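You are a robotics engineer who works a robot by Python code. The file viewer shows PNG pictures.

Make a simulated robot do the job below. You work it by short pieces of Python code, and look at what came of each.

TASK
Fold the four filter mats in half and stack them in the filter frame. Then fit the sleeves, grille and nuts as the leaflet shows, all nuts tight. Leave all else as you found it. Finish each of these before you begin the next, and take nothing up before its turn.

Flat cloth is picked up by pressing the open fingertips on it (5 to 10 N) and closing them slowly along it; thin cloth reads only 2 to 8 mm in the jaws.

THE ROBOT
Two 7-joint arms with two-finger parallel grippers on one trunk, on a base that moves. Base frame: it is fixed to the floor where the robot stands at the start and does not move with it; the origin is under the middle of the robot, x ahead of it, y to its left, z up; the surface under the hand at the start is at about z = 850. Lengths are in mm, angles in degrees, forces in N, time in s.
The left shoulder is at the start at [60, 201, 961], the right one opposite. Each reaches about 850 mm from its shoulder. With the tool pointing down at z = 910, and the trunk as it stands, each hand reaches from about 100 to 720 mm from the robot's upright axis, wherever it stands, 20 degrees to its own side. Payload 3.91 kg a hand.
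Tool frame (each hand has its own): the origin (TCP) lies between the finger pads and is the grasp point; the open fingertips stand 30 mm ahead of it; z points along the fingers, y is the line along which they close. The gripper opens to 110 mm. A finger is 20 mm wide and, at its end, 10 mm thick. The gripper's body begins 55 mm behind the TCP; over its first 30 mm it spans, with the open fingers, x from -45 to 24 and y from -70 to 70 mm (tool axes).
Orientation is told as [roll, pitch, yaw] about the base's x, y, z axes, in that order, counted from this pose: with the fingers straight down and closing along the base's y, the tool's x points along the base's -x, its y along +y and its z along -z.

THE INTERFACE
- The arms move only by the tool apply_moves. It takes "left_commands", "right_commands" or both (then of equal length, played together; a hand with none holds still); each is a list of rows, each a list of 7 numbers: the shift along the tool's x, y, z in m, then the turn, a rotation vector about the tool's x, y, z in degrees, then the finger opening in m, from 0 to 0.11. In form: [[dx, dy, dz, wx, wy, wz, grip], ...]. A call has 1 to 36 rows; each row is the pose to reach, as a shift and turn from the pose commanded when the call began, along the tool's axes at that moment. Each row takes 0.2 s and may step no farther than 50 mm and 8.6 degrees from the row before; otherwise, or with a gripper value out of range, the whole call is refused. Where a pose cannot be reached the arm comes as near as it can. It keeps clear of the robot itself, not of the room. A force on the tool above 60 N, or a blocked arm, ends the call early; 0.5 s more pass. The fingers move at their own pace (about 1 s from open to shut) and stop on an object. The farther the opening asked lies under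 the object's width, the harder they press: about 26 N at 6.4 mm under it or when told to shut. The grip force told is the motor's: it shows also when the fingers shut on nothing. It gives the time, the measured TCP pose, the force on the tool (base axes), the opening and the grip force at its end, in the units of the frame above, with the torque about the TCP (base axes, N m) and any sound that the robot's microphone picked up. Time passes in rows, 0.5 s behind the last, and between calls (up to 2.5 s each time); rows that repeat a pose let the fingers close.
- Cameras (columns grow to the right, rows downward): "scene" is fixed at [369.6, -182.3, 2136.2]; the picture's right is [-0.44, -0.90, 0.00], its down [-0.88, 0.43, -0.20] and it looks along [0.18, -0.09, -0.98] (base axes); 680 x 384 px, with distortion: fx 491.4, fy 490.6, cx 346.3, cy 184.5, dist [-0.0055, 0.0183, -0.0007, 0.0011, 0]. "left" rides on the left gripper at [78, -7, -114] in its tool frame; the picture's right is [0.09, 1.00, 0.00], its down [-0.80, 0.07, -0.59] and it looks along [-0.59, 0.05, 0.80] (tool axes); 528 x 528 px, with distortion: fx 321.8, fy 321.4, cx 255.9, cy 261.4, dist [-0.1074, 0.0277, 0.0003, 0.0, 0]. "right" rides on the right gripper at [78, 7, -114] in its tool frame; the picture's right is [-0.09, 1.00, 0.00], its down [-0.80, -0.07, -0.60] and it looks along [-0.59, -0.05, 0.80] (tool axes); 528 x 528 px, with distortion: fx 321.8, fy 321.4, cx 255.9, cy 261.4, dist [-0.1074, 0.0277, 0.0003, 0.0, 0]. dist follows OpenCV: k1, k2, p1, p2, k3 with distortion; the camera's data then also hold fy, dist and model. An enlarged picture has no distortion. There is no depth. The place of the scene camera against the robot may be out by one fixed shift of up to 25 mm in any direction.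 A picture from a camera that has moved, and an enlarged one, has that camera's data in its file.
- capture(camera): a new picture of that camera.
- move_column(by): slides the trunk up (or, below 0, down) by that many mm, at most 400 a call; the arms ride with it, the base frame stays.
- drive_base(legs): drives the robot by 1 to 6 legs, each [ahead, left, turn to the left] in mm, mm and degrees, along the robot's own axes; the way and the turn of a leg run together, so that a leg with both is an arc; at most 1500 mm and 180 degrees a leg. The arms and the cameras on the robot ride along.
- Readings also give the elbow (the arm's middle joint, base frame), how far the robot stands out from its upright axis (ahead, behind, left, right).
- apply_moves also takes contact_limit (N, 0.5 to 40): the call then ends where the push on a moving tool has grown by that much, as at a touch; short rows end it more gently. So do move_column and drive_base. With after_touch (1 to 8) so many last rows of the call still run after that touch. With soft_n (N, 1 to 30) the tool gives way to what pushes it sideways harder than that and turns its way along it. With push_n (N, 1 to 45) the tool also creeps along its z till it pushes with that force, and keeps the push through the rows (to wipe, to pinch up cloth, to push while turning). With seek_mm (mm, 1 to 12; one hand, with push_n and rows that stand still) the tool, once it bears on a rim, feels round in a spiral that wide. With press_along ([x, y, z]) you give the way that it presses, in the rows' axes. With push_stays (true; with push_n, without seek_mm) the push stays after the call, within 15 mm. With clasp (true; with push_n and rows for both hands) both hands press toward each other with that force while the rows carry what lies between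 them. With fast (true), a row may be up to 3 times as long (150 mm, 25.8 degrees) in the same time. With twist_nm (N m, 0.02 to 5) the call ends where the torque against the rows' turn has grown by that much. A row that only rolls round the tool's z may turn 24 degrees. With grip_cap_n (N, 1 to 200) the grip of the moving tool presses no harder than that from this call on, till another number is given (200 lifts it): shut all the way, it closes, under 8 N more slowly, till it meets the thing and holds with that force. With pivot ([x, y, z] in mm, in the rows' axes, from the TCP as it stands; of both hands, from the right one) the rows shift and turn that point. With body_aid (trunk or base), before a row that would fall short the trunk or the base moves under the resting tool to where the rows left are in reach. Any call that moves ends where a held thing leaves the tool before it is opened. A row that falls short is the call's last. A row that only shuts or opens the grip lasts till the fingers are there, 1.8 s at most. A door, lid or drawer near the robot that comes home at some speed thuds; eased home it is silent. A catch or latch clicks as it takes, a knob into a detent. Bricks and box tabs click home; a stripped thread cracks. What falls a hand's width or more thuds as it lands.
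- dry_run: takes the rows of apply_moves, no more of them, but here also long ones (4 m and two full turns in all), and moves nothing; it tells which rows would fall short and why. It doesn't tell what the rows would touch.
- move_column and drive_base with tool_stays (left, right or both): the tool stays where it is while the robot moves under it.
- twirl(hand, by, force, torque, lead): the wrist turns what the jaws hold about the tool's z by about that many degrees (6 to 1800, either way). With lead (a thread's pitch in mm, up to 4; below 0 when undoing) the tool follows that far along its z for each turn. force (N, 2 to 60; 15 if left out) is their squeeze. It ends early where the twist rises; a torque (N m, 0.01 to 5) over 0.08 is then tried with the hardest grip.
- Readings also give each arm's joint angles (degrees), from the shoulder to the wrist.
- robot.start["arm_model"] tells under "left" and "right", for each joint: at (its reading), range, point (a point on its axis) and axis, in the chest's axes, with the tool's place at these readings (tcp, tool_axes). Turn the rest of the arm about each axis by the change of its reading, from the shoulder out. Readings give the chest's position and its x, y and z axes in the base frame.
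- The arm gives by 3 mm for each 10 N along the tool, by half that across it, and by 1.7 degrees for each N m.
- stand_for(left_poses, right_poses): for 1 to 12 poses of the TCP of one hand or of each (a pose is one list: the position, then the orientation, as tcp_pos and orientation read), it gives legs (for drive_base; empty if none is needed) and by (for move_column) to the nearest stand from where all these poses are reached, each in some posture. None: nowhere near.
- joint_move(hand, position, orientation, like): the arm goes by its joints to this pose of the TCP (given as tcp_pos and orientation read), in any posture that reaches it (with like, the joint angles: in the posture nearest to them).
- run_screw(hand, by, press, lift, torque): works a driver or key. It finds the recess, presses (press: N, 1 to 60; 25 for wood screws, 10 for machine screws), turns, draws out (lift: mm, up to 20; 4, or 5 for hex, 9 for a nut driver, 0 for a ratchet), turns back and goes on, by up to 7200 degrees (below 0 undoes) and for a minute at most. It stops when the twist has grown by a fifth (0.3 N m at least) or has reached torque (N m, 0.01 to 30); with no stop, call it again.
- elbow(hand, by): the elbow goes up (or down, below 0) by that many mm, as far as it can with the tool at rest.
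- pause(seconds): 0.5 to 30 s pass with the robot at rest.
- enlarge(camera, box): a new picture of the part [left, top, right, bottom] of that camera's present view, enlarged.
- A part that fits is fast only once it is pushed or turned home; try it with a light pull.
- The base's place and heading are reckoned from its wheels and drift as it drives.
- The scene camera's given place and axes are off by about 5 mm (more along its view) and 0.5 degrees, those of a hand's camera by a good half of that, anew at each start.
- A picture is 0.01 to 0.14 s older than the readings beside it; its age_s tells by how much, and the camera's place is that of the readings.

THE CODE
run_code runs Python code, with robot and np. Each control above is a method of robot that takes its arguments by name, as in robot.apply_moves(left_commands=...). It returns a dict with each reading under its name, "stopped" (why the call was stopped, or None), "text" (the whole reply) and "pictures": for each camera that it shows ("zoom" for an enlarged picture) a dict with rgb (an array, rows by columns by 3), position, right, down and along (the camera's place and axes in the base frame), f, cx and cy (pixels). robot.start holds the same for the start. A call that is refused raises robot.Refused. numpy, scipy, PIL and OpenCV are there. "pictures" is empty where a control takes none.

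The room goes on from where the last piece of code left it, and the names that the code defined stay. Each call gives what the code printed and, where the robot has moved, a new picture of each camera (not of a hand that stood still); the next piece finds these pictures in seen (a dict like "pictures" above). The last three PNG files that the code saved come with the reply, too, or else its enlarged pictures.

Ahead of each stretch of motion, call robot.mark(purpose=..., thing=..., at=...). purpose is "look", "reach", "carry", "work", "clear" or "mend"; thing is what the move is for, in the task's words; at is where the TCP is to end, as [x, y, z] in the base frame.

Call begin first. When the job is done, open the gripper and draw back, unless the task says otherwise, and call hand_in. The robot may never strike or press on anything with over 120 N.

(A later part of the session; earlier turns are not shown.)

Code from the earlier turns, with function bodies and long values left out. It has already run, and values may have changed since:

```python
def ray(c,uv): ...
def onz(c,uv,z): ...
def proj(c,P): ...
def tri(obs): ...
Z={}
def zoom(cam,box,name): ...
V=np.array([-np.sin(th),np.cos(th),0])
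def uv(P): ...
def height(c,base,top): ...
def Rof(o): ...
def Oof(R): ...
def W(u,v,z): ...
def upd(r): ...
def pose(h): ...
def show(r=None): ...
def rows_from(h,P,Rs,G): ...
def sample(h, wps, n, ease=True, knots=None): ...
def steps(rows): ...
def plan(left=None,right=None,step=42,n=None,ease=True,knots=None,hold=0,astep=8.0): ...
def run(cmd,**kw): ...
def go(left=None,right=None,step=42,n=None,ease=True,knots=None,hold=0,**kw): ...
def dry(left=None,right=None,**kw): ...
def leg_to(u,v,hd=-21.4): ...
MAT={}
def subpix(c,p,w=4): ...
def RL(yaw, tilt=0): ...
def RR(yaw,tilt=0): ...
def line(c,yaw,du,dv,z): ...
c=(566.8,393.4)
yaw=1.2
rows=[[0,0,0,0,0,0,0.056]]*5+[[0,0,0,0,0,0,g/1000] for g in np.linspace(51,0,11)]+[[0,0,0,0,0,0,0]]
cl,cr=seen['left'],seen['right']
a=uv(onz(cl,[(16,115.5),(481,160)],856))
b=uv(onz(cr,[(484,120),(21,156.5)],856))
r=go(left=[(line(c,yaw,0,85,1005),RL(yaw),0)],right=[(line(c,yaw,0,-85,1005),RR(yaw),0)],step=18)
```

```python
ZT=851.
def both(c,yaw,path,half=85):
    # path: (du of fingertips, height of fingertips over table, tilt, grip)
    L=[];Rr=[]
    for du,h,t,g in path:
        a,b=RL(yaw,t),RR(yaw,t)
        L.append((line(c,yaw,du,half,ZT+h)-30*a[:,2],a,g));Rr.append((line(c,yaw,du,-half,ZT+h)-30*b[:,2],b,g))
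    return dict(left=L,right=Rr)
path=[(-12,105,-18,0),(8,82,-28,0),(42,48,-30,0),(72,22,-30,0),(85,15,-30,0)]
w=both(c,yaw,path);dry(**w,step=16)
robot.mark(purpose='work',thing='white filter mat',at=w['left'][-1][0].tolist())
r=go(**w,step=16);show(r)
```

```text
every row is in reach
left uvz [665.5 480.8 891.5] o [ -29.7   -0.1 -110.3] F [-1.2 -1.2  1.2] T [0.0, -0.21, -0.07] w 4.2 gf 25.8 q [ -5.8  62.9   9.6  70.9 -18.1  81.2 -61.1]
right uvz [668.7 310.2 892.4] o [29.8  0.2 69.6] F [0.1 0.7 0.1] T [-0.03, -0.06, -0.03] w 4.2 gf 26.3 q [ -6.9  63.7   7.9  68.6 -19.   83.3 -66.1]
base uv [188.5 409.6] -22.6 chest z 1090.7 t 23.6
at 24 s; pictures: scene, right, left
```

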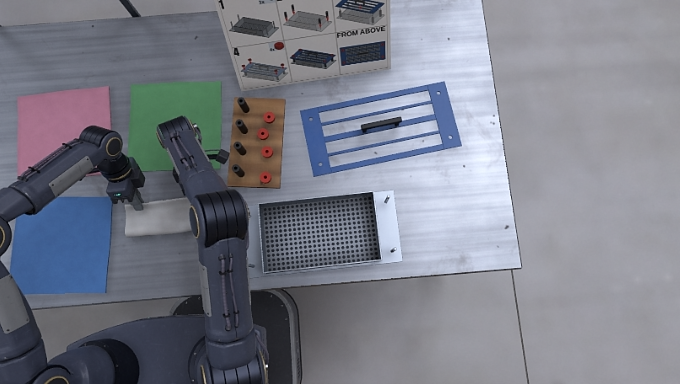

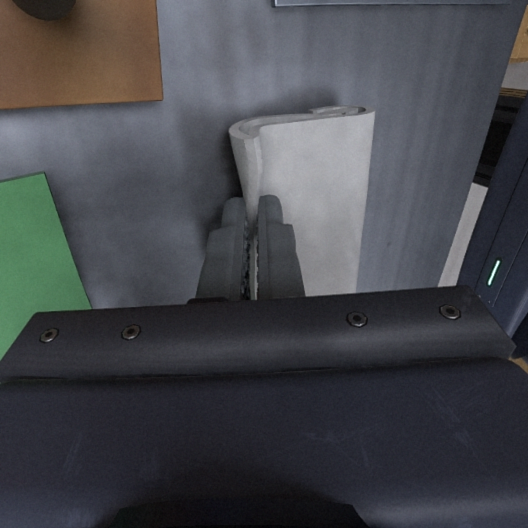

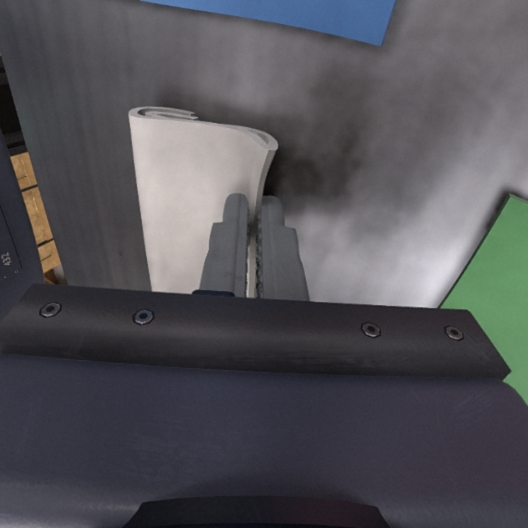

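```python
zoom('left',[115,60,295,240],'a')
w=both(c,yaw,[(50,60,-20,0),(5,110,-5,0),(-25,130,0,0)])
robot.mark(purpose='mend',thing='white filter mat',at=w['left'][-1][0].tolist())
r=go(**w,step=20);show(r)
zoom('left',[190,60,330,200],'b');zoom('right',[190,60,330,200],'c')
```

```text
left uvz [ 540.7  477.7 1011.7] o [  -0.5    0.1 -110.2] F [-0.3 -0.3 -0.5] T [0.0, 0.07, -0.02] w 4.2 gf 26.2 q [-19.6  23.2  11.2 116.3 -26.5  54.9 -39. ]
right uvz [ 544.4  307.3 1010.9] o [ 0.4  0.2 69.9] F [0.4 0.4 0.1] T [0.07, 0.12, 0.0] w 4.2 gf 25.8 q [-17.2  22.   10.  116.4 -26.7  54.8 -47.8]
base uv [188.5 409.6] -22.6 chest z 1090.7 t 26.3
at 28 s; pictures: scene, right, left, a.png, b.png, c.png
```

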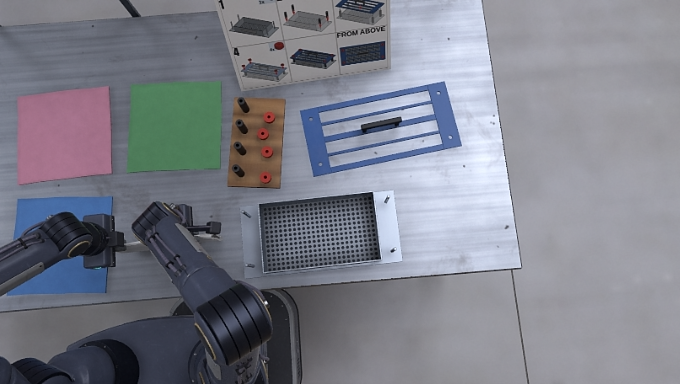

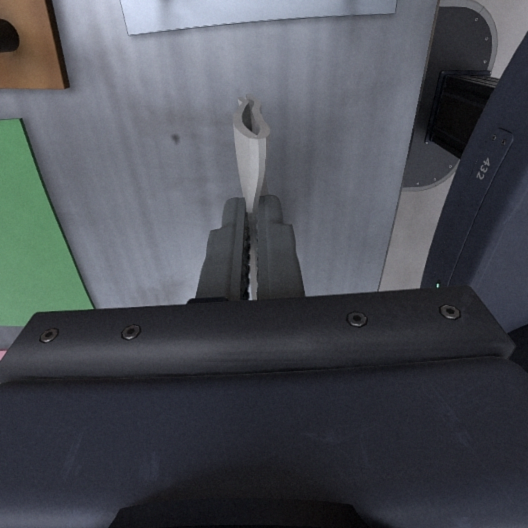

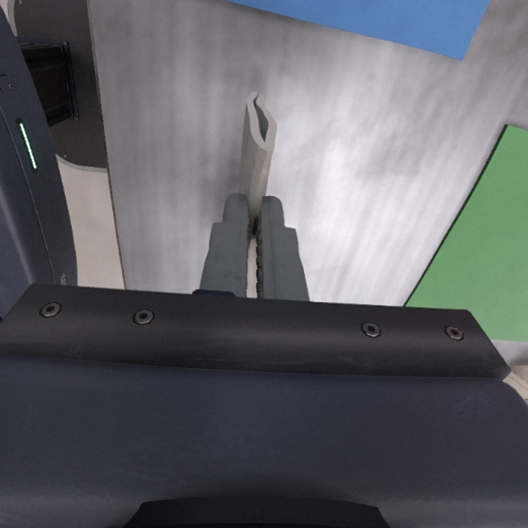

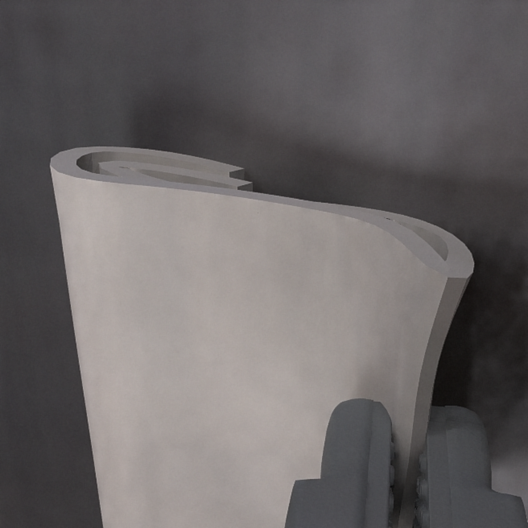

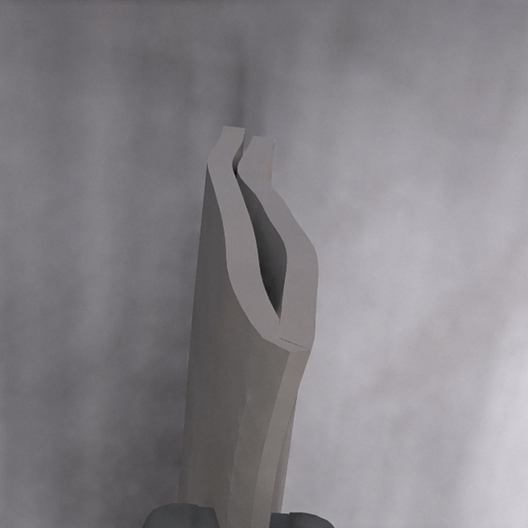

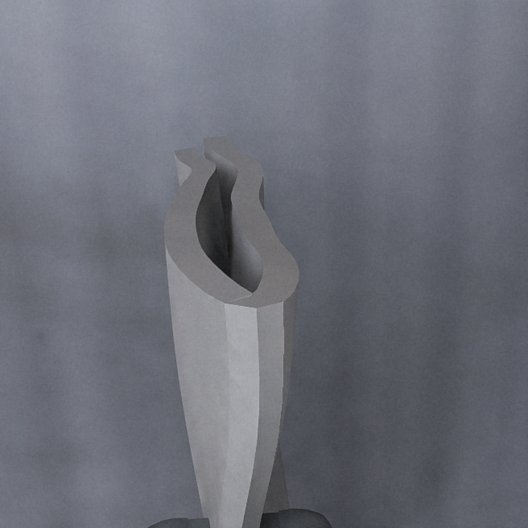

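```python
def onv(c,p,v):
    d=ray(c,p)[0];t=(v-c['position']@V)/(d@V);return uv(c['position']+t*d)
for v in (518,521): print('L',onv(Z['b'],(234,127),v),onv(Z['b'],(263,137),v),'crease',onv(Z['b'],(295,350),v))
for v in (268,265): print('R',onv(Z['c'],(185,149),v),onv(Z['c'],(215,137),v),'crease',onv(Z['c'],(245,304),v))
```

```text
L [532.2 518.  848.5] [538.5 518.  857.2] crease [541.9 518.  999.8]
L [532.4 521.  870.3] [538.2 521.  878.3] crease [ 541.3  521.  1009.7]
R [554.3 268.  867.2] [548.4 268.  854.7] crease [542.7 268.  983. ]
R [553.2 265.  887.5] [547.8 265.  876.1] crease [542.5 265.  994.2]
at 28 s; pictures: none, as the robot has not moved
```

```python
w=both(c,yaw,[(-15,115,-2,0),(5,102,-6,0),(35,85,-13,0),(68,55,-22,0),(92,28,-28,0),(103,16,-30,0)])
robot.mark(purpose='work',thing='white filter mat',at=w['left'][-1][0].tolist())
r=go(**w,step=16);show(r)
zoom('left',[60,30,300,270],'a');zoom('right',[210,30,450,270],'b')
```

```text
left uvz [683.2 480.5 893.4] o [ -29.7    0.1 -110.2] F [-0.8 -0.7  1.3] T [0.01, -0.23, -0.05] w 4.2 gf 25.7 q [ -6.   65.    9.5  65.5 -18.3  84.3 -62.1]
right uvz [686.8 311.5 893.6] o [29.6  0.  69.8] F [-0.1  0.2  0.2] T [-0.04, -0.08, 0.01] w 4.2 gf 26.1 q [ -6.9  66.    8.   63.  -19.2  86.2 -67.3]
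base uv [188.5 409.6] -22.6 chest z 1090.7 t 32.4
at 32 s; pictures: scene, right, left, a.png, b.png
```

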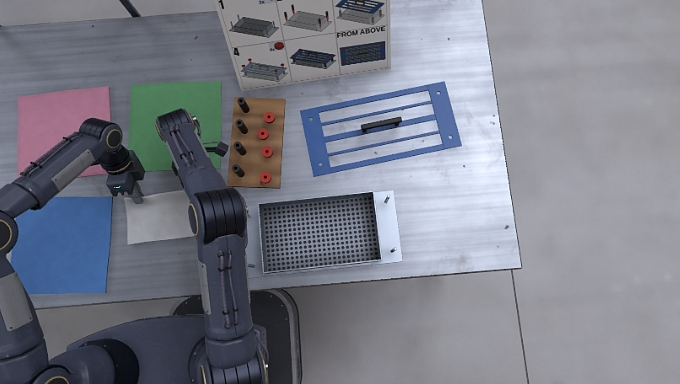

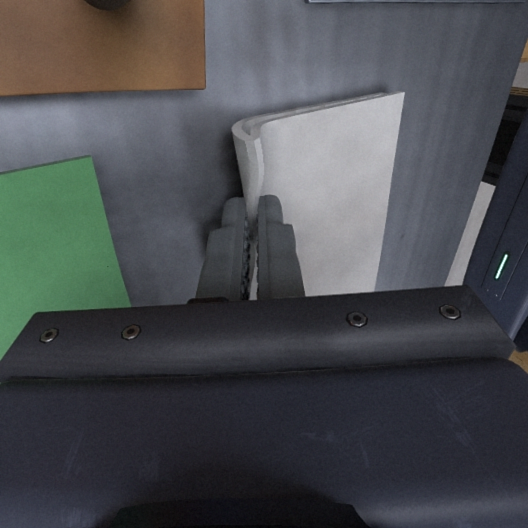

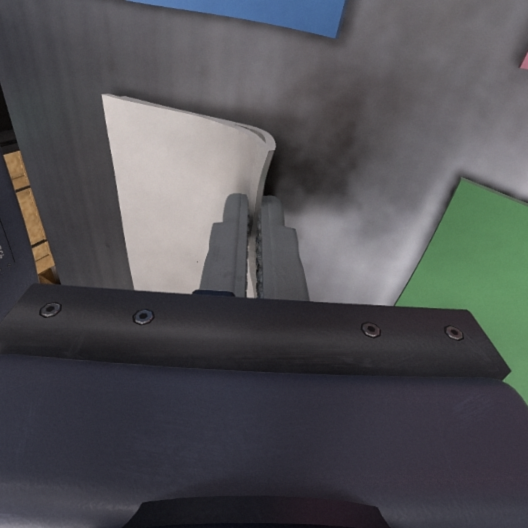

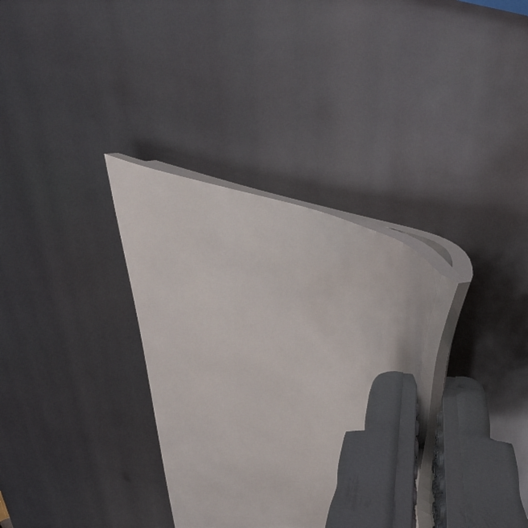

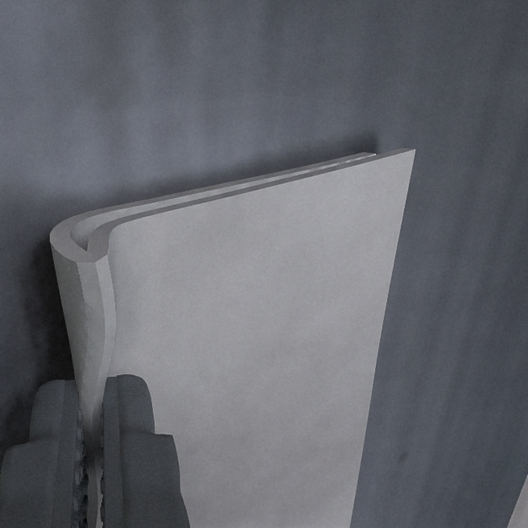

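```python
def release(g=24,back=38):
    rows=[[0,0,0,0,0,0,g/1000]]*2+[[0,0,-b/1000,0,0,0,g/1000] for b in (3,12,25,back)]
    return run(dict(left_commands=rows,right_commands=rows))
robot.mark(purpose='clear',thing='white filter mat',at=(pose('left')[0]-38*pose('left')[1][:,2]).tolist())
release()
c=(867.7,393.3);yaw=-2.9
w=both(c,yaw,[(-95,95,-12,45),(0,74,0,56)])
robot.mark(purpose='reach',thing='green filter mat',at=w['left'][-1][0].tolist())
r=go(**w,step=35);show(r)
zoom('scene',[100,170,260,260],'a')
```

```text
left uvz [871.8 478.9 955.1] o [  -0.2    0.  -114.2] F [ 0.  -0.3 -0.1] T [0.04, 0.0, 0.0] w 56.1 gf 0.1 q [-10.8  76.4   7.7  23.5 -27.1  85.5 -75.3]
right uvz [864.3 308.4 953.7] o [ 0.1 -0.1 66. ] F [0.2 0.1 0.4] T [-0.01, 0.02, -0.01] w 56.8 gf 0.0 q [-10.7  74.6   5.8  27.2 -25.2  83.5 -72.2]
base uv [188.5 409.6] -22.6 chest z 1090.7 t 37.5
at 38 s; pictures: scene, right, left, a.png
```

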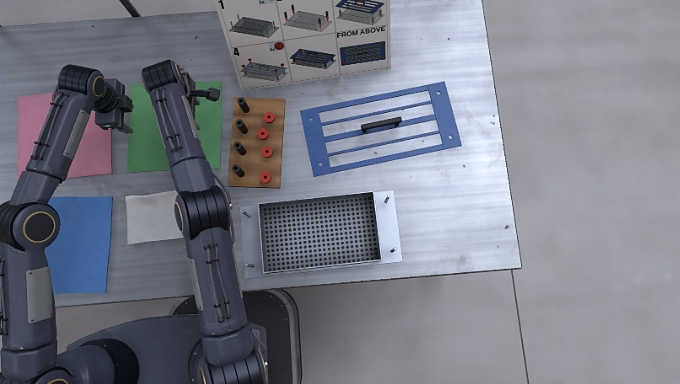

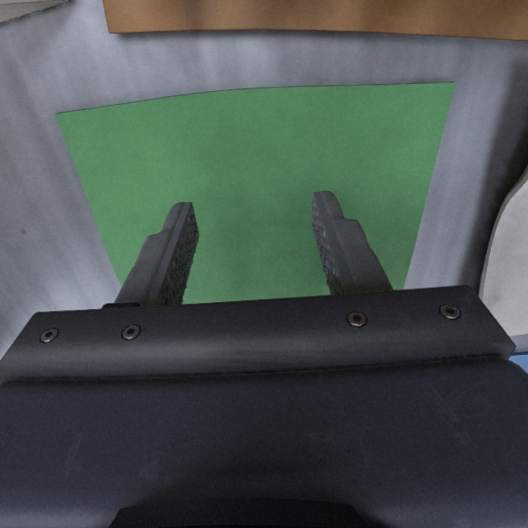

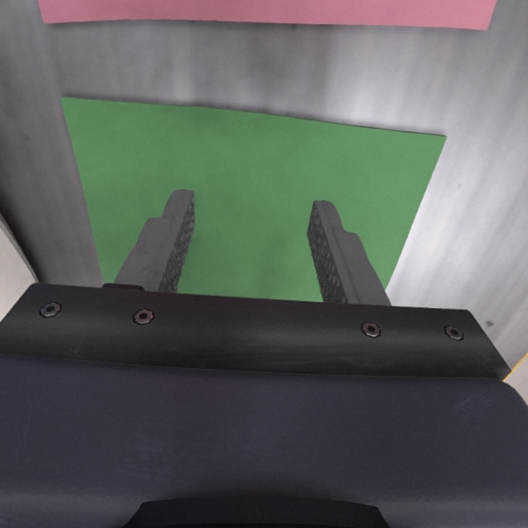

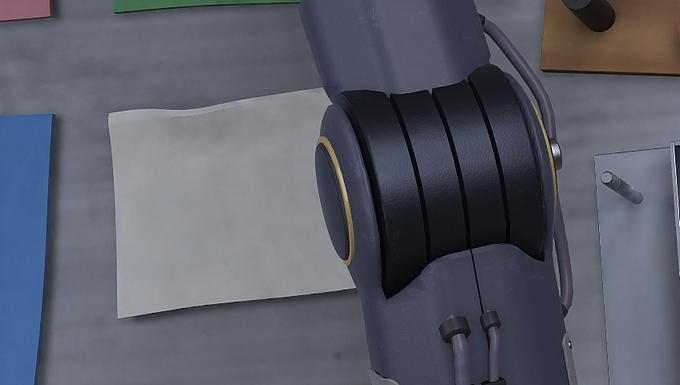

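```python
def centre(lp,rp,z=855):
    a=uv(onz(seen['left'],lp,z));b=uv(onz(seen['right'],rp,z))
    print(a.ravel(),np.linalg.norm(a[0]-a[1]).round(1),'|',b.ravel(),np.linalg.norm(b[0]-b[1]).round(1))
    m,n=a.mean(0),b.mean(0);d=m-n;e=(a[1]-a[0]+b[1]-b[0])
    y1=np.degrees(np.arctan2(-d[0],d[1]));y2=np.degrees(np.arctan2(e[1],e[0]));print('centre',(m+n)/2,'yaws',y1,y2)
    return ((m+n)/2)[:2],0.7*y1+0.3*y2
c,yaw=centre([(62,97),(446,136)],[(454,82),(56,113)])
def pinch(c,yaw,thing,g=56,half=85,h=9,f=7):
    w=both(c,yaw,[(0,h,0,g)],half)
    robot.mark(purpose='reach',thing=thing,at=(w['left'][0][0]-[0,0,6]).tolist())
    r=go(**w,step=22)
    if r['stopped']: show(r);return r
    robot.mark(purpose='work',thing=thing,at=(w['left'][0][0]-[0,0,6]).tolist())
    rows=[[0,0,0,0,0,0,g/1000]]*5+[[0,0,0,0,0,0,x/1000] for x in np.linspace(g-5,0,11)]+[[0,0,0,0,0,0,0]]
    r=run(dict(left_commands=rows,right_commands=rows),push_n=f);show(r);return r
r=pinch(c,yaw,'green filter mat')
w=both(c,yaw,[(-5,60,0,0),(-30,115,0,0),(-85,135,0,0),(-140,132,0,0)]);dry(**w,step=20)
```

```text
[748.  523.7 855.  997.9 508.8 855. ] 250.3 | [737.  268.2 855.  985.4 252.7 855. ] 248.9
centre [867.1 388.3 855. ] yaws -2.6361304200652724 -3.4790166582914788
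left uvz [872.  472.6 883.9] o [   0.1   -0.3 -114.2] F [ 0.  -0.7  6.9] T [0.03, -0.01, -0.02] w 4.4 gf 26.2 q [ -9.   81.6   7.1  25.7 -27.1  77.7 -74.3]
right uvz [862.2 304.1 883.6] o [ 0.1  0.  65.3] F [0.2 0.1 7.5] T [0.04, 0.06, -0.02] w 4.4 gf 25.3 q [ -8.2  78.8   5.   30.8 -25.5  75.4 -71. ]
base uv [188.5 409.6] -22.6 chest z 1090.7 t 45.8
every row is in reach
at 46 s; pictures: scene, right, left
```

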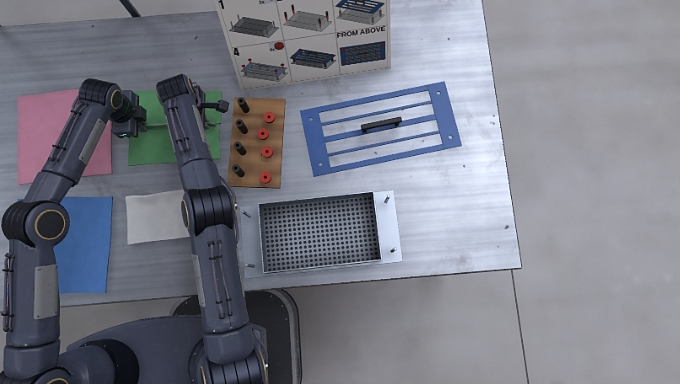

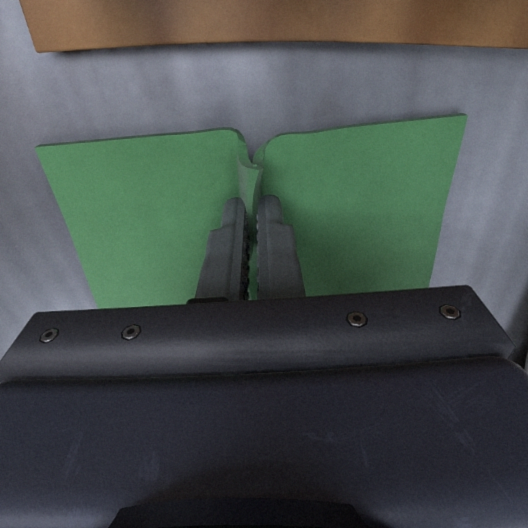

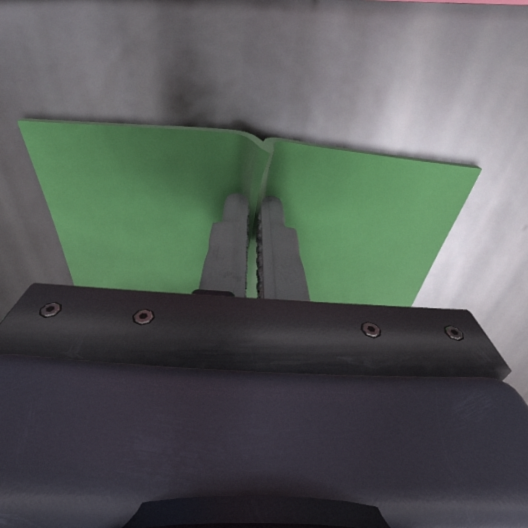

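```python
w=both(c,yaw,[(-5,60,0,0),(-30,115,0,0),(-95,138,0,0),(-165,134,0,0)])
robot.mark(purpose='work',thing='green filter mat',at=w['left'][-1][0].tolist())
r=go(**w,step=20);show(r)
LAY=[(10,117,-1,0),(30,102,-3,0),(60,85,-6,0),(93,55,-9,0),(117,28,-11,0),(128,14,-12,0)]
w=both(c,yaw,[(-165+a,h,t,g) for a,h,t,g in LAY]);dry(**w,step=16)
zoom('left',[190,60,330,200],'b');zoom('right',[190,60,330,200],'c')
```

```text
left uvz [ 706.3  482.1 1011.8] o [  -0.1    0.2 -114.2] F [-0.2 -0.1 -0.1] T [0.02, -0.02, -0.03] w 4.4 gf 25.6 q [-14.1  41.6   7.3  82.6 -26.4  65.7 -58.6]
right uvz [ 697.2  310.4 1011.5] o [ 0.2  0.  65.8] F [0.4 0.1 0.1] T [0.01, 0.07, -0.04] w 4.4 gf 25.9 q [-14.7  40.5   5.5  84.2 -25.   64.7 -56.7]
base uv [188.5 409.6] -22.6 chest z 1090.7 t 50.5
every row is in reach
at 52 s; pictures: scene, right, left, b.png, c.png
```

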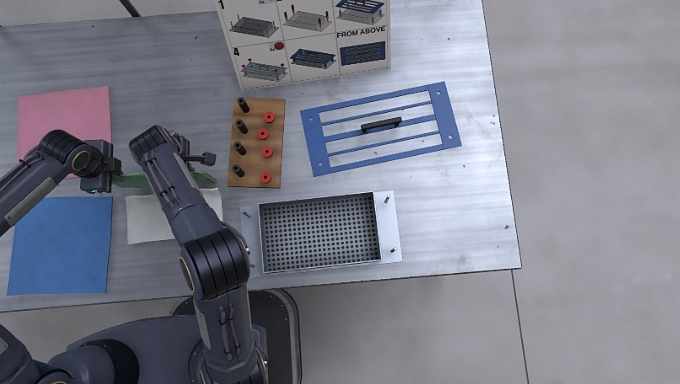

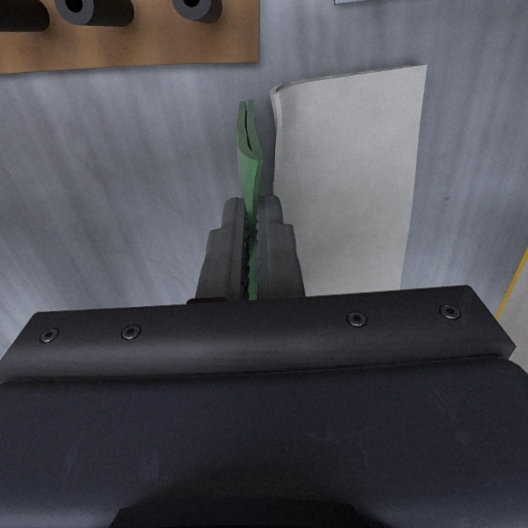

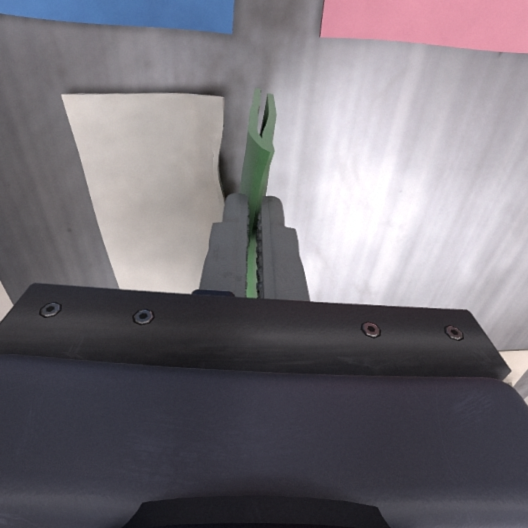

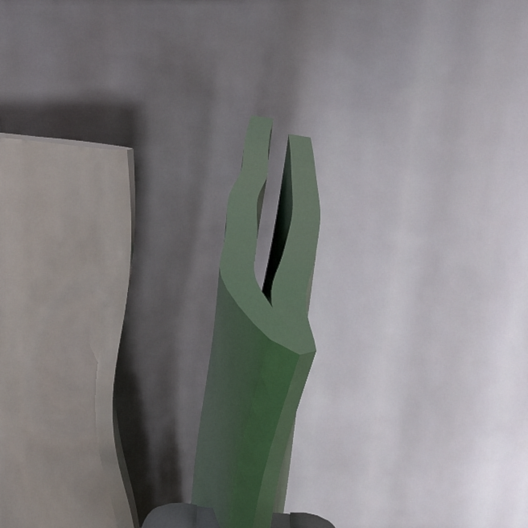

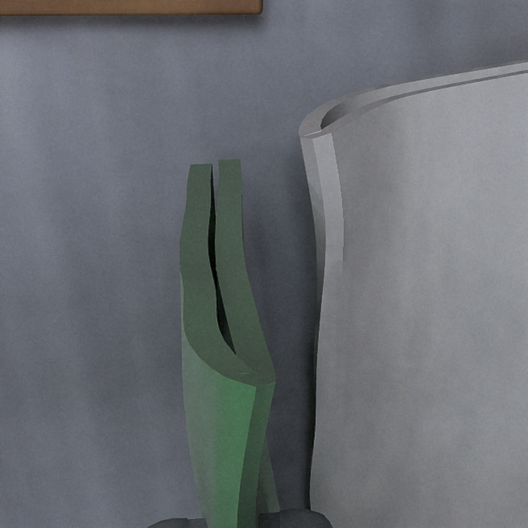

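```python
S2=dict(seen)
w=both(c,yaw,[(-165+a,h,t,g) for a,h,t,g in LAY])
robot.mark(purpose='work',thing='green filter mat',at=w['left'][-1][0].tolist())
r=go(**w,step=16);show(r)
zoom('left',[60,30,300,270],'a');zoom('right',[210,30,450,270],'b')
```

```text
left uvz [842.9 473.3 894.3] o [ -12.     0.1 -114.5] F [-0.4 -0.2  0.9] T [0.0, -0.11, -0.02] w 4.4 gf 26.2 q [-10.1  88.    6.7  11.2 -24.2  96.9 -77.9]
right uvz [833.8 305.4 895.3] o [11.8 -0.1 65.8] F [-0.1  0.4  0.3] T [-0.08, -0.08, -0.01] w 4.2 gf 26.0 q [ -8.5  82.3   5.5  21.8 -22.3  91.6 -74. ]
base uv [188.5 409.6] -22.6 chest z 1090.7 t 55.3
at 55 s; pictures: scene, right, left, a.png, b.png
```

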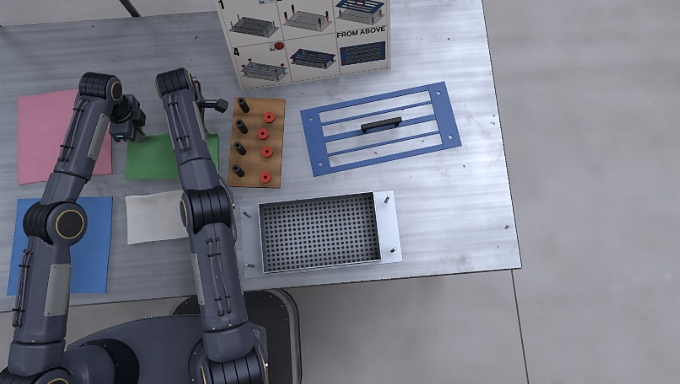

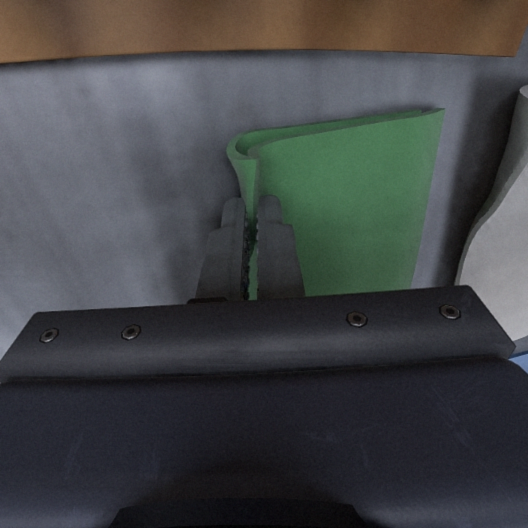

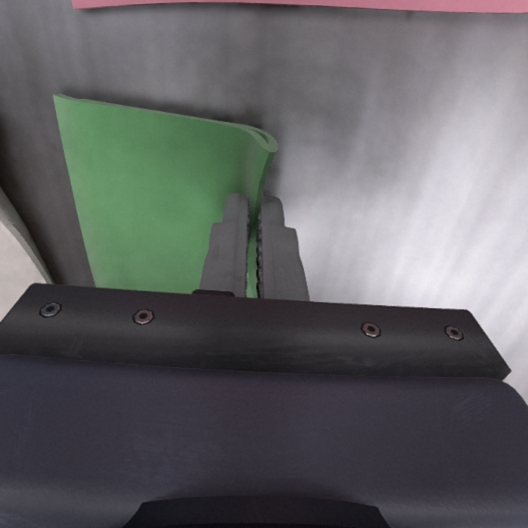

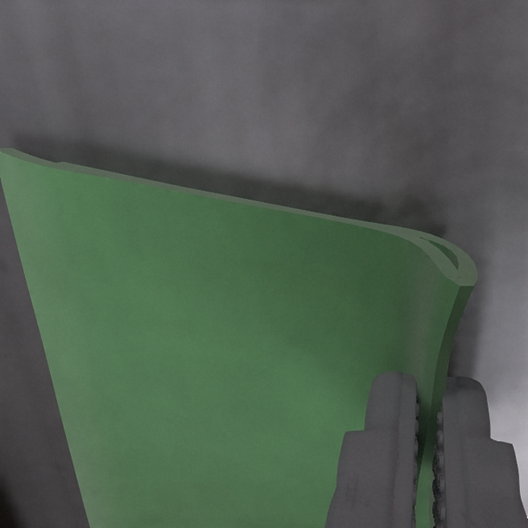

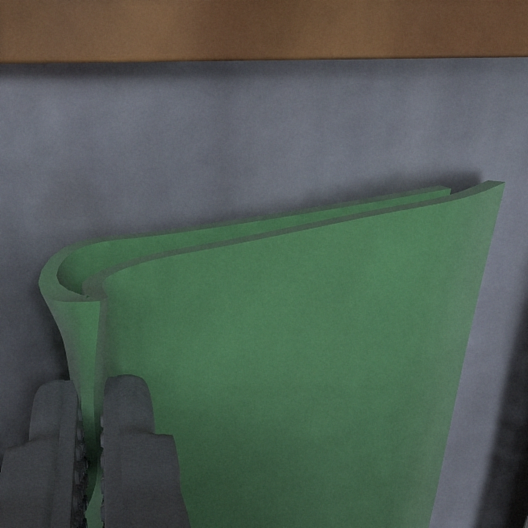

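```python
w=both(c,yaw,[(-37,14,-12,20),(-33,15,-10,38),(-18,18,-5,42),(-4,26,0,44),(-12,60,0,50),(-120,120,0,56),(-230,130,0,56)])
kn=np.array([1,2.5,4.5,6.5,8.5,13,17])/17
dry(**w,n=17,ease=False,knots=kn)
robot.mark(purpose='clear',thing='green filter mat',at=w['left'][-1][0].tolist())
r=go(**w,n=17,ease=False,knots=kn);show(r)
```

```text
every row is in reach
left uvz [ 639.4  485.8 1010.3] o [   0.3   -0.3 -114.1] F [-0.2 -0.2  0. ] T [0.03, -0.03, -0.01] w 54.6 gf 0.1 q [-16.5  32.7   6.5  98.7 -25.9  58.8 -53.8]
right uvz [ 632.3  314.8 1010.5] o [-0.1  0.3 65.8] F [ 0.4 -0.1  0.3] T [0.01, 0.06, -0.01] w 56.1 gf 0.1 q [-18.1  32.5   4.7  99.1 -25.2  58.9 -51.1]
base uv [188.5 409.6] -22.6 chest z 1090.7 t 59.3
at 59 s; pictures: scene, right, left
```

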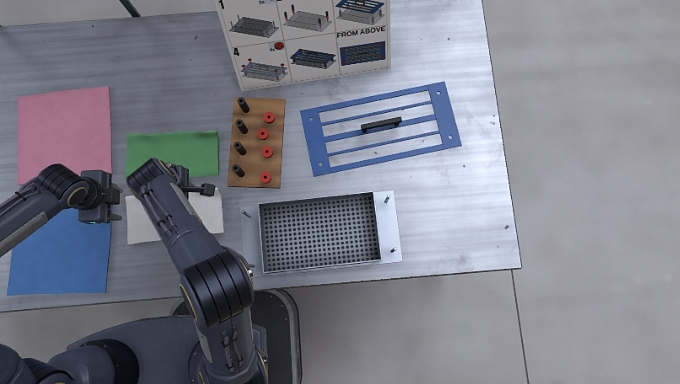

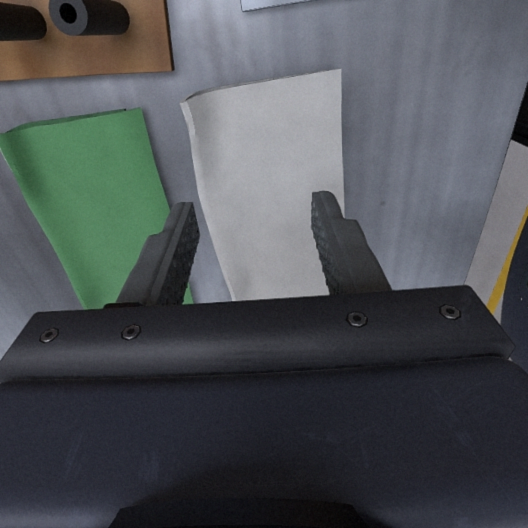

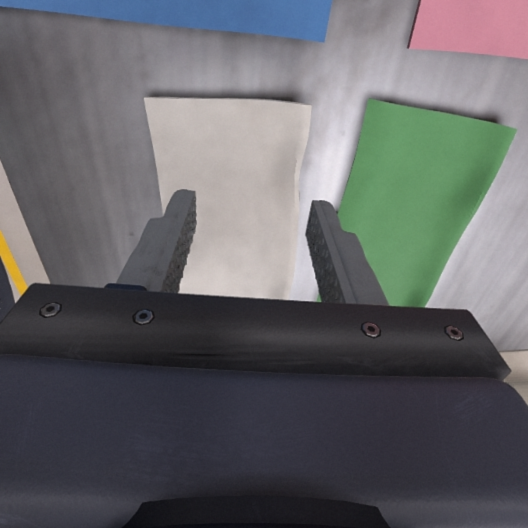

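```python
S3=dict(seen)
zoom('right',[0,40,220,260],'a');zoom('left',[290,60,528,298],'b');zoom('scene',[110,120,240,255],'c')
cl,cr=S3['left'],S3['right']
print('white',uv(onz(cl,[(145,98),(311,106)],860)).ravel(),uv(onz(cr,[(341,69),(181,103)],860)).ravel())
print('green',uv(onz(cl,[(369,99),(516,129)],860)).ravel(),uv(onz(cr,[(143,108),(0,134)],860)).ravel())
print('blue far R',uv(onz(cl,(325,42),855)),MAT['blue'][1],'pink near R',uv(onz(cl,(409,48),855)),MAT['pink'][2])
```

```text
white [554.4 521.1 860.  681.4 519.1 860. ] [563.3 266.  860.  684.9 273.2 860. ]
green [725.5 527.  860.  856.9 514.5 860. ] [715.2 271.9 860.  843.3 269.4 860. ]
blue far R [686.9 562.8 855. ] [689.3 564.9 853. ] pink near R [749.3 563.6 855. ] [752.8 567.5 853. ]
at 59 s; pictures: a.png, b.png, c.png
```

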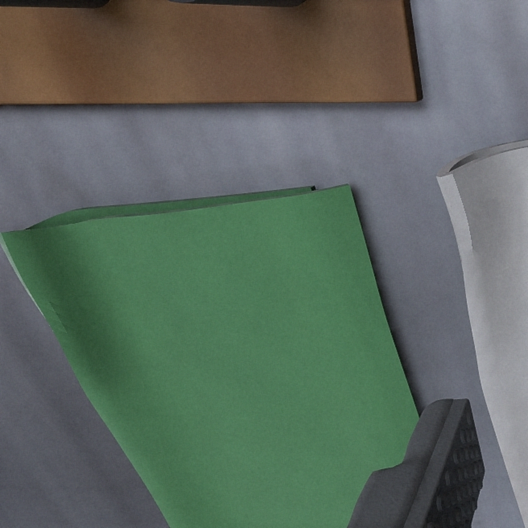

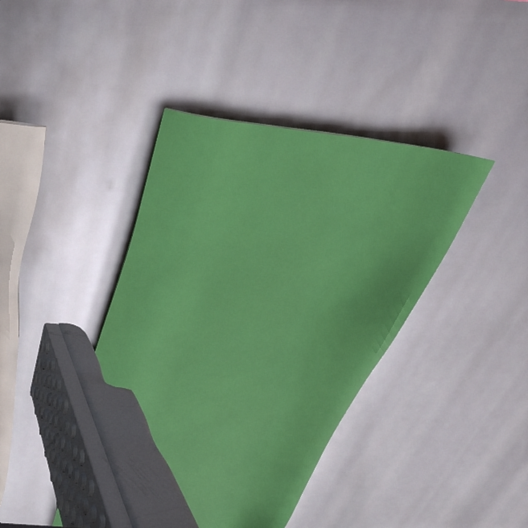

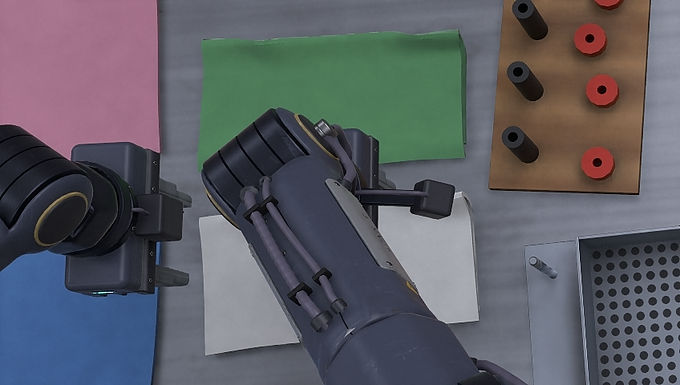

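```python
print(uv(onz(seen['scene'],[(300,350),(285,295),(230,292)],300)))
c=(568.2,694);yaw=-3.8
robot.mark(purpose='reach',thing='blue filter mat',at=line(c,yaw,0,85,884).tolist())
r=upd(robot.drive_base(legs=[leg_to(194,660)]));show(r)
r=go(**both(c,yaw,[(0,74,0,56)]),step=30);show(r)
```

```text
[[194.  149.6 300. ]
 [390.3 191.6 300. ]
 [417.5 391.5 300. ]]
left uvz [ 643.5  741.1 1010.4] o [   0.3   -0.3 -112.9] F [ 0.  -0.3 -0.1] T [0.04, 0.01, -0.01] w 54.6 gf 0.1 q [-16.5  32.7   6.5  98.8 -25.9  58.8 -53.8]
right uvz [ 639.9  569.9 1011. ] o [ 0.   0.1 67. ] F [0.2 0.2 0. ] T [-0.01, 0.02, -0.01] w 56.1 gf 0.0 q [-18.   32.4   4.8  99.1 -25.   58.9 -51.3]
base uv [193.8 656.5] -21.4 chest z 1090.7 t 61.5
left uvz [573.4 778.8 955.1] o [   0.3    0.2 -115.1] F [0.1 0.  0. ] T [0.0, 0.02, 0.0] w 54.6 gf 0.0 q [-14.   28.2   3.8 118.1 -31.2  44.2 -51.7]
right uvz [562.8 608.7 955. ] o [ 0.1  0.2 65.2] F [0.5 0.  0.3] T [-0.01, 0.08, -0.02] w 56.1 gf 0.1 q [-25.9  34.4   3.5 114.4 -28.3  45.1 -35.1]
base uv [193.8 656.5] -21.5 chest z 1090.7 t 62.9
at 63 s; pictures: scene, right, left
```

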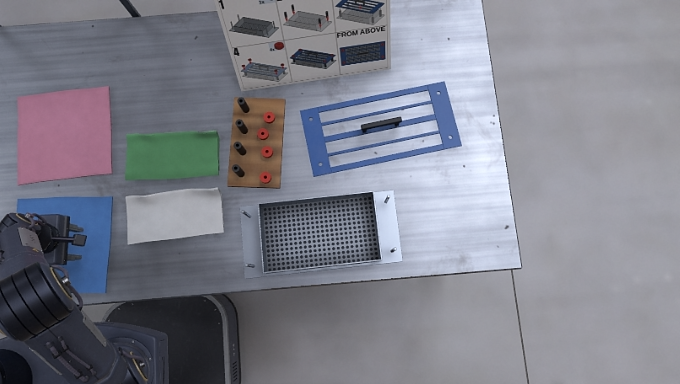

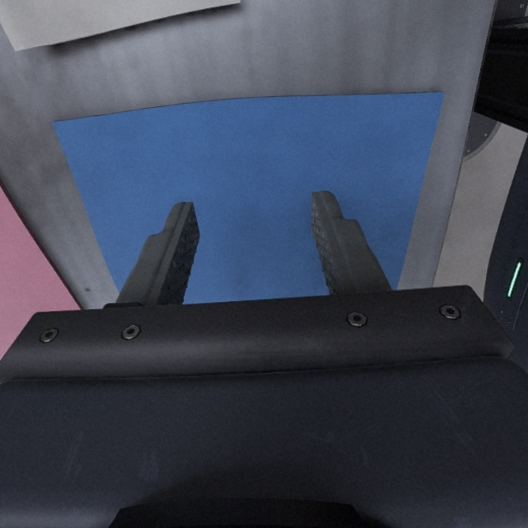

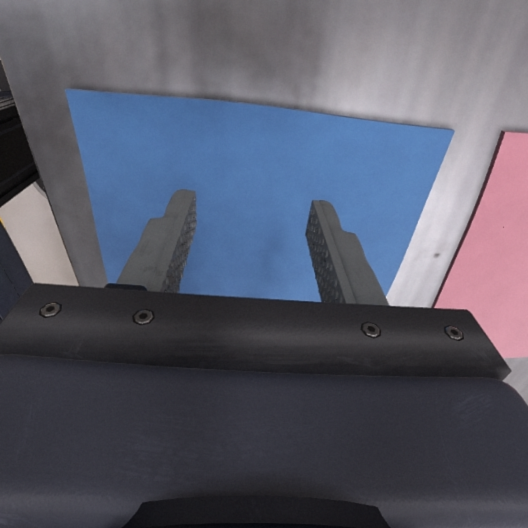

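```python
zoom('scene',[110,120,240,255],'wg');SWG=Z['wg']
c,yaw=centre([(65,89),(454,129.5)],[(443,91),(54,121.5)])
c=c-[3,0]
r=pinch(c,yaw,'blue filter mat')
assert 2.5<r['left_grip_width']<9 and 2.5<r['right_grip_width']<9
w=both(c,yaw,[(-2,60,0,0),(-15,110,0,0),(-40,134,0,0)])
robot.mark(purpose='work',thing='blue filter mat',at=w['left'][-1][0].tolist())
r=go(**w,step=20);show(r)
```

```text
[454.9 830.4 855.  705.2 811.6 855. ] 251.0 | [440.6 574.9 855.  688.3 555.9 855. ] 248.5
centre [572.3 693.2 855. ] yaws -3.4957734820593123 -4.3414629278007695
left uvz [574.7 777.  884. ] o [  -0.1   -0.5 -115.5] F [-1.3 -1.3  6.4] T [-0.03, 0.06, -0.01] w 6.8 gf 9.4 q [-13.2  39.2  -0.6 119.  -37.3  31.9 -47.6]
right uvz [565.  609.2 883.6] o [-0.5 -0.5 64.8] F [1.8 0.2 7.1] T [0.0, 0.0, 0.0] w 4.6 gf 25.4 q [-25.8  44.7  -1.1 115.9 -33.9  31.9 -30.5]
base uv [193.8 656.5] -21.5 chest z 1090.7 t 75.5
left uvz [ 534.9  780.6 1011.9] o [  -0.2    0.4 -115. ] F [ 0.  -0.7  0.1] T [0.0, 0.04, -0.01] w 4.6 gf 25.9 q [-15.8  16.6   7.6 121.5 -26.3  53.6 -52.4]
right uvz [ 524.3  611.6 1013.3] o [ 0.6  0.3 64.8] F [ 0.5  0.7 -0.1] T [0.01, 0.01, 0.01] w 4.4 gf 25.6 q [-28.9  24.3   7.6 116.9 -23.7  54.3 -33.4]
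base uv [193.8 656.5] -21.5 chest z 1090.7 t 78.0
at 78 s; pictures: scene, right, left, wg.png
```

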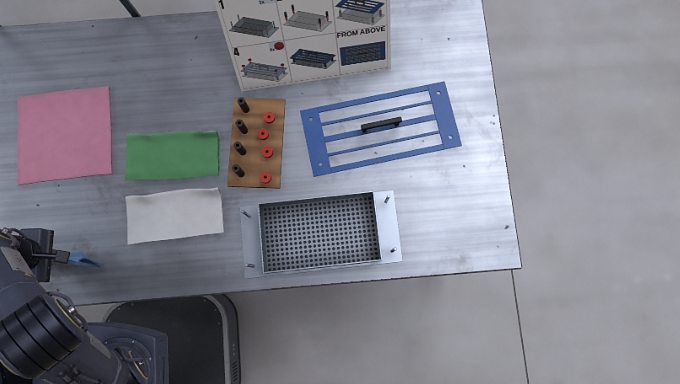

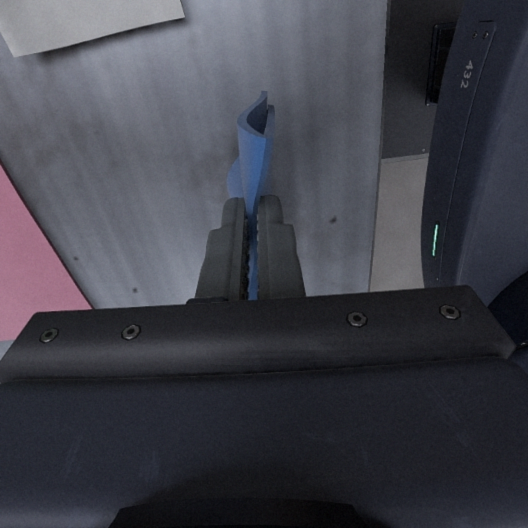

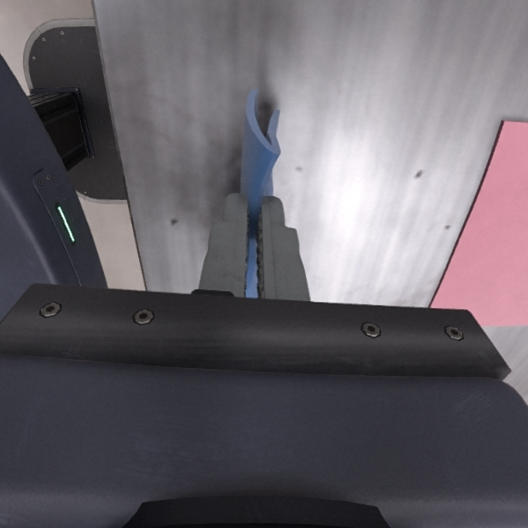

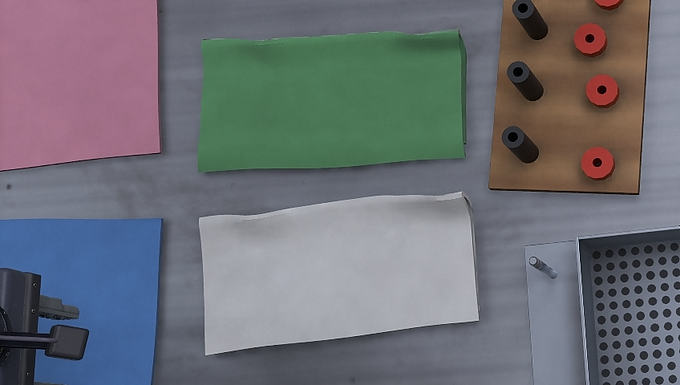

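```python
zoom('left',[190,60,330,200],'c')
LAY30=[(10,117,-2,0),(30,102,-6,0),(60,85,-13,0),(93,55,-22,0),(117,28,-28,0),(128,16,-30,0)]
w=both(c,yaw,[(-40+a,h,t,g) for a,h,t,g in LAY30])
robot.mark(purpose='work',thing='blue filter mat',at=w['left'][-1][0].tolist())
r=go(**w,step=16);show(r)
zoom('left',[60,30,300,270],'a');zoom('right',[210,30,450,270],'b')
```

```text
left uvz [678.  771.1 893.5] o [ -30.     0.1 -115. ] F [-0.7 -1.3  0.5] T [-0.01, -0.07, -0.04] w 4.4 gf 25.6 q [ -5.7  62.    5.5  69.8 -18.8  83.3 -70.3]
right uvz [667.3 600.8 893.7] o [29.5  0.  64.5] F [ 0.4  1.  -0.2] T [-0.02, -0.08, -0.03] w 4.4 gf 26.3 q [ -9.6  63.7   7.4  70.2 -14.4  80.2 -59. ]
base uv [193.8 656.5] -21.5 chest z 1090.7 t 82.7
at 83 s; pictures: scene, right, left, c.png, a.png, b.png
```

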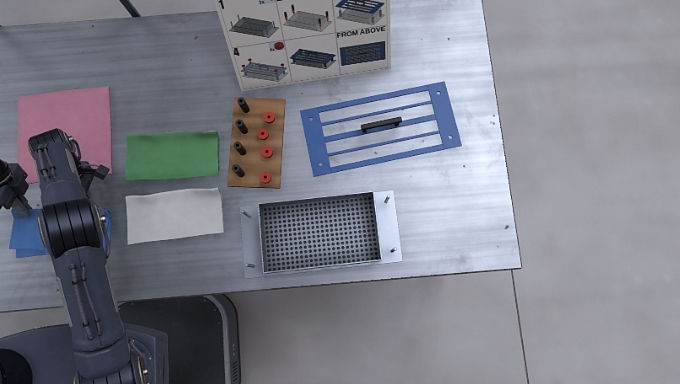

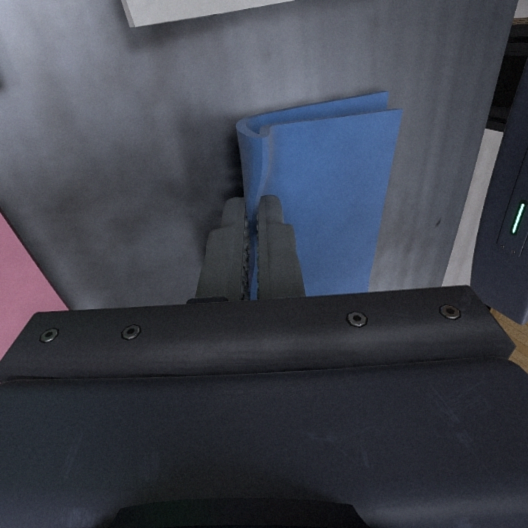

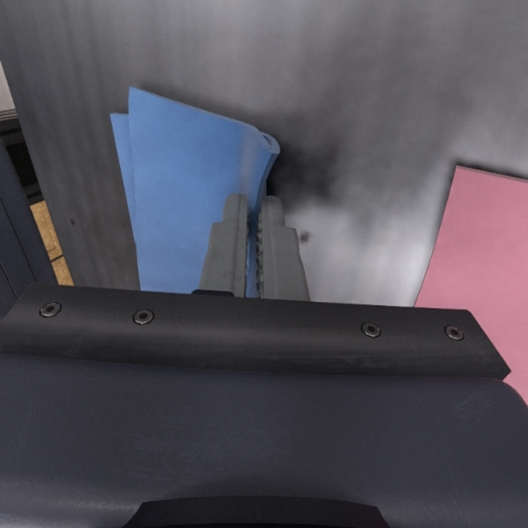

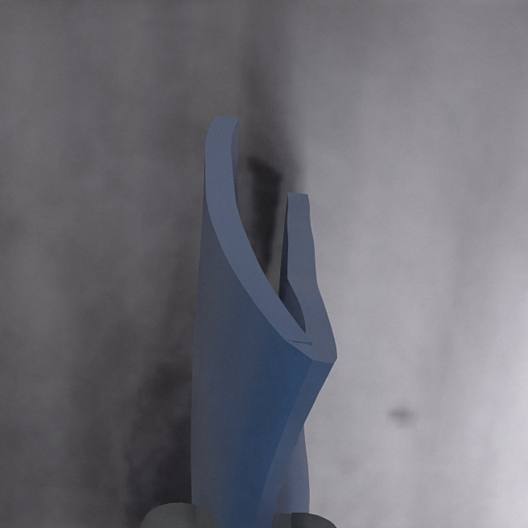

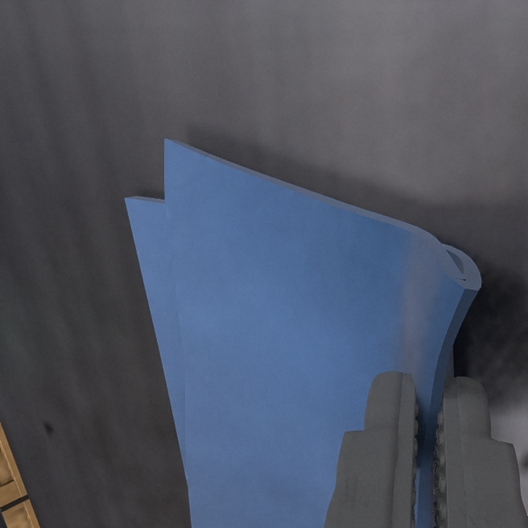

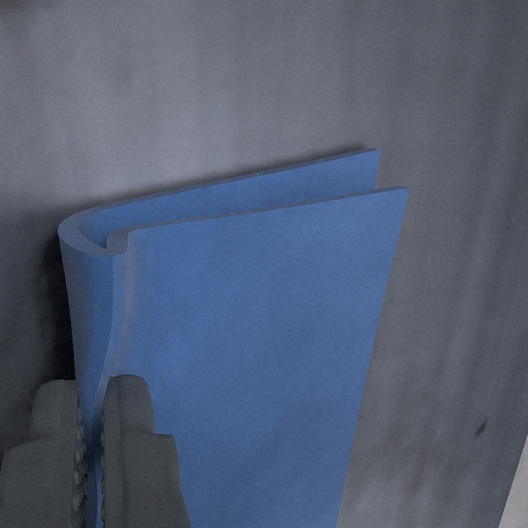

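```python
tl,bl=uv(onz(Z['a'],(165,139),860)),uv(onz(Z['a'],(125,198),855))
tr,br=uv(onz(Z['b'],(408,188),860)),uv(onz(Z['b'],(380,150),855))
print('left top',tl,'bottom',bl,tl-bl,'right top',tr,'bottom',br,tr-br, np.linalg.norm(tl-tr),np.linalg.norm(bl-br))
```

```text
left top [575.3 827.5 860. ] bottom [547.5 809.7 855. ] [27.8 17.8  5. ] right top [541.7 576.7 860. ] bottom [548.9 565.8 855. ] [-7.2 10.9  5. ] 252.98122900868674 243.86404229809747
at 83 s; pictures: none, as the robot has not moved
```

```python
robot.mark(purpose='mend',thing='blue filter mat',at=W(598,803,935).tolist())
rows=[[0,0,0,0,0,0,.024]]*2+[[0,0,-b/1000,0,0,0,.024] for b in (3,12,25,38)]
run(dict(left_commands=rows))
r=go(left=[(W(655,785,945),RL(-8,-12),10),(W(597,803,930),RL(-10,0),0)],step=25);show(r)
zoom('scene',[0,190,130,290],'a')
```

```text
left uvz [596.6 802.8 929.7] o [   0.1   -0.2 -121.4] F [0.2 0.1 0. ] T [0.0, 0.03, 0.0] w 0.0 gf 20.2 q [ -8.1  32.1   3.3 115.3 -33.3  41.4 -62.1]
right uvz [667.  601.1 893.7] o [29.9  0.1 64.5] F [0.2 0.  0.2] T [-0.04, -0.06, -0.01] w 4.4 gf 26.2 q [ -9.6  64.    7.4  69.7 -14.3  80.8 -59. ]
base uv [193.8 656.5] -21.5 chest z 1090.7 t 86.7
at 87 s; pictures: scene, left, a.png
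```

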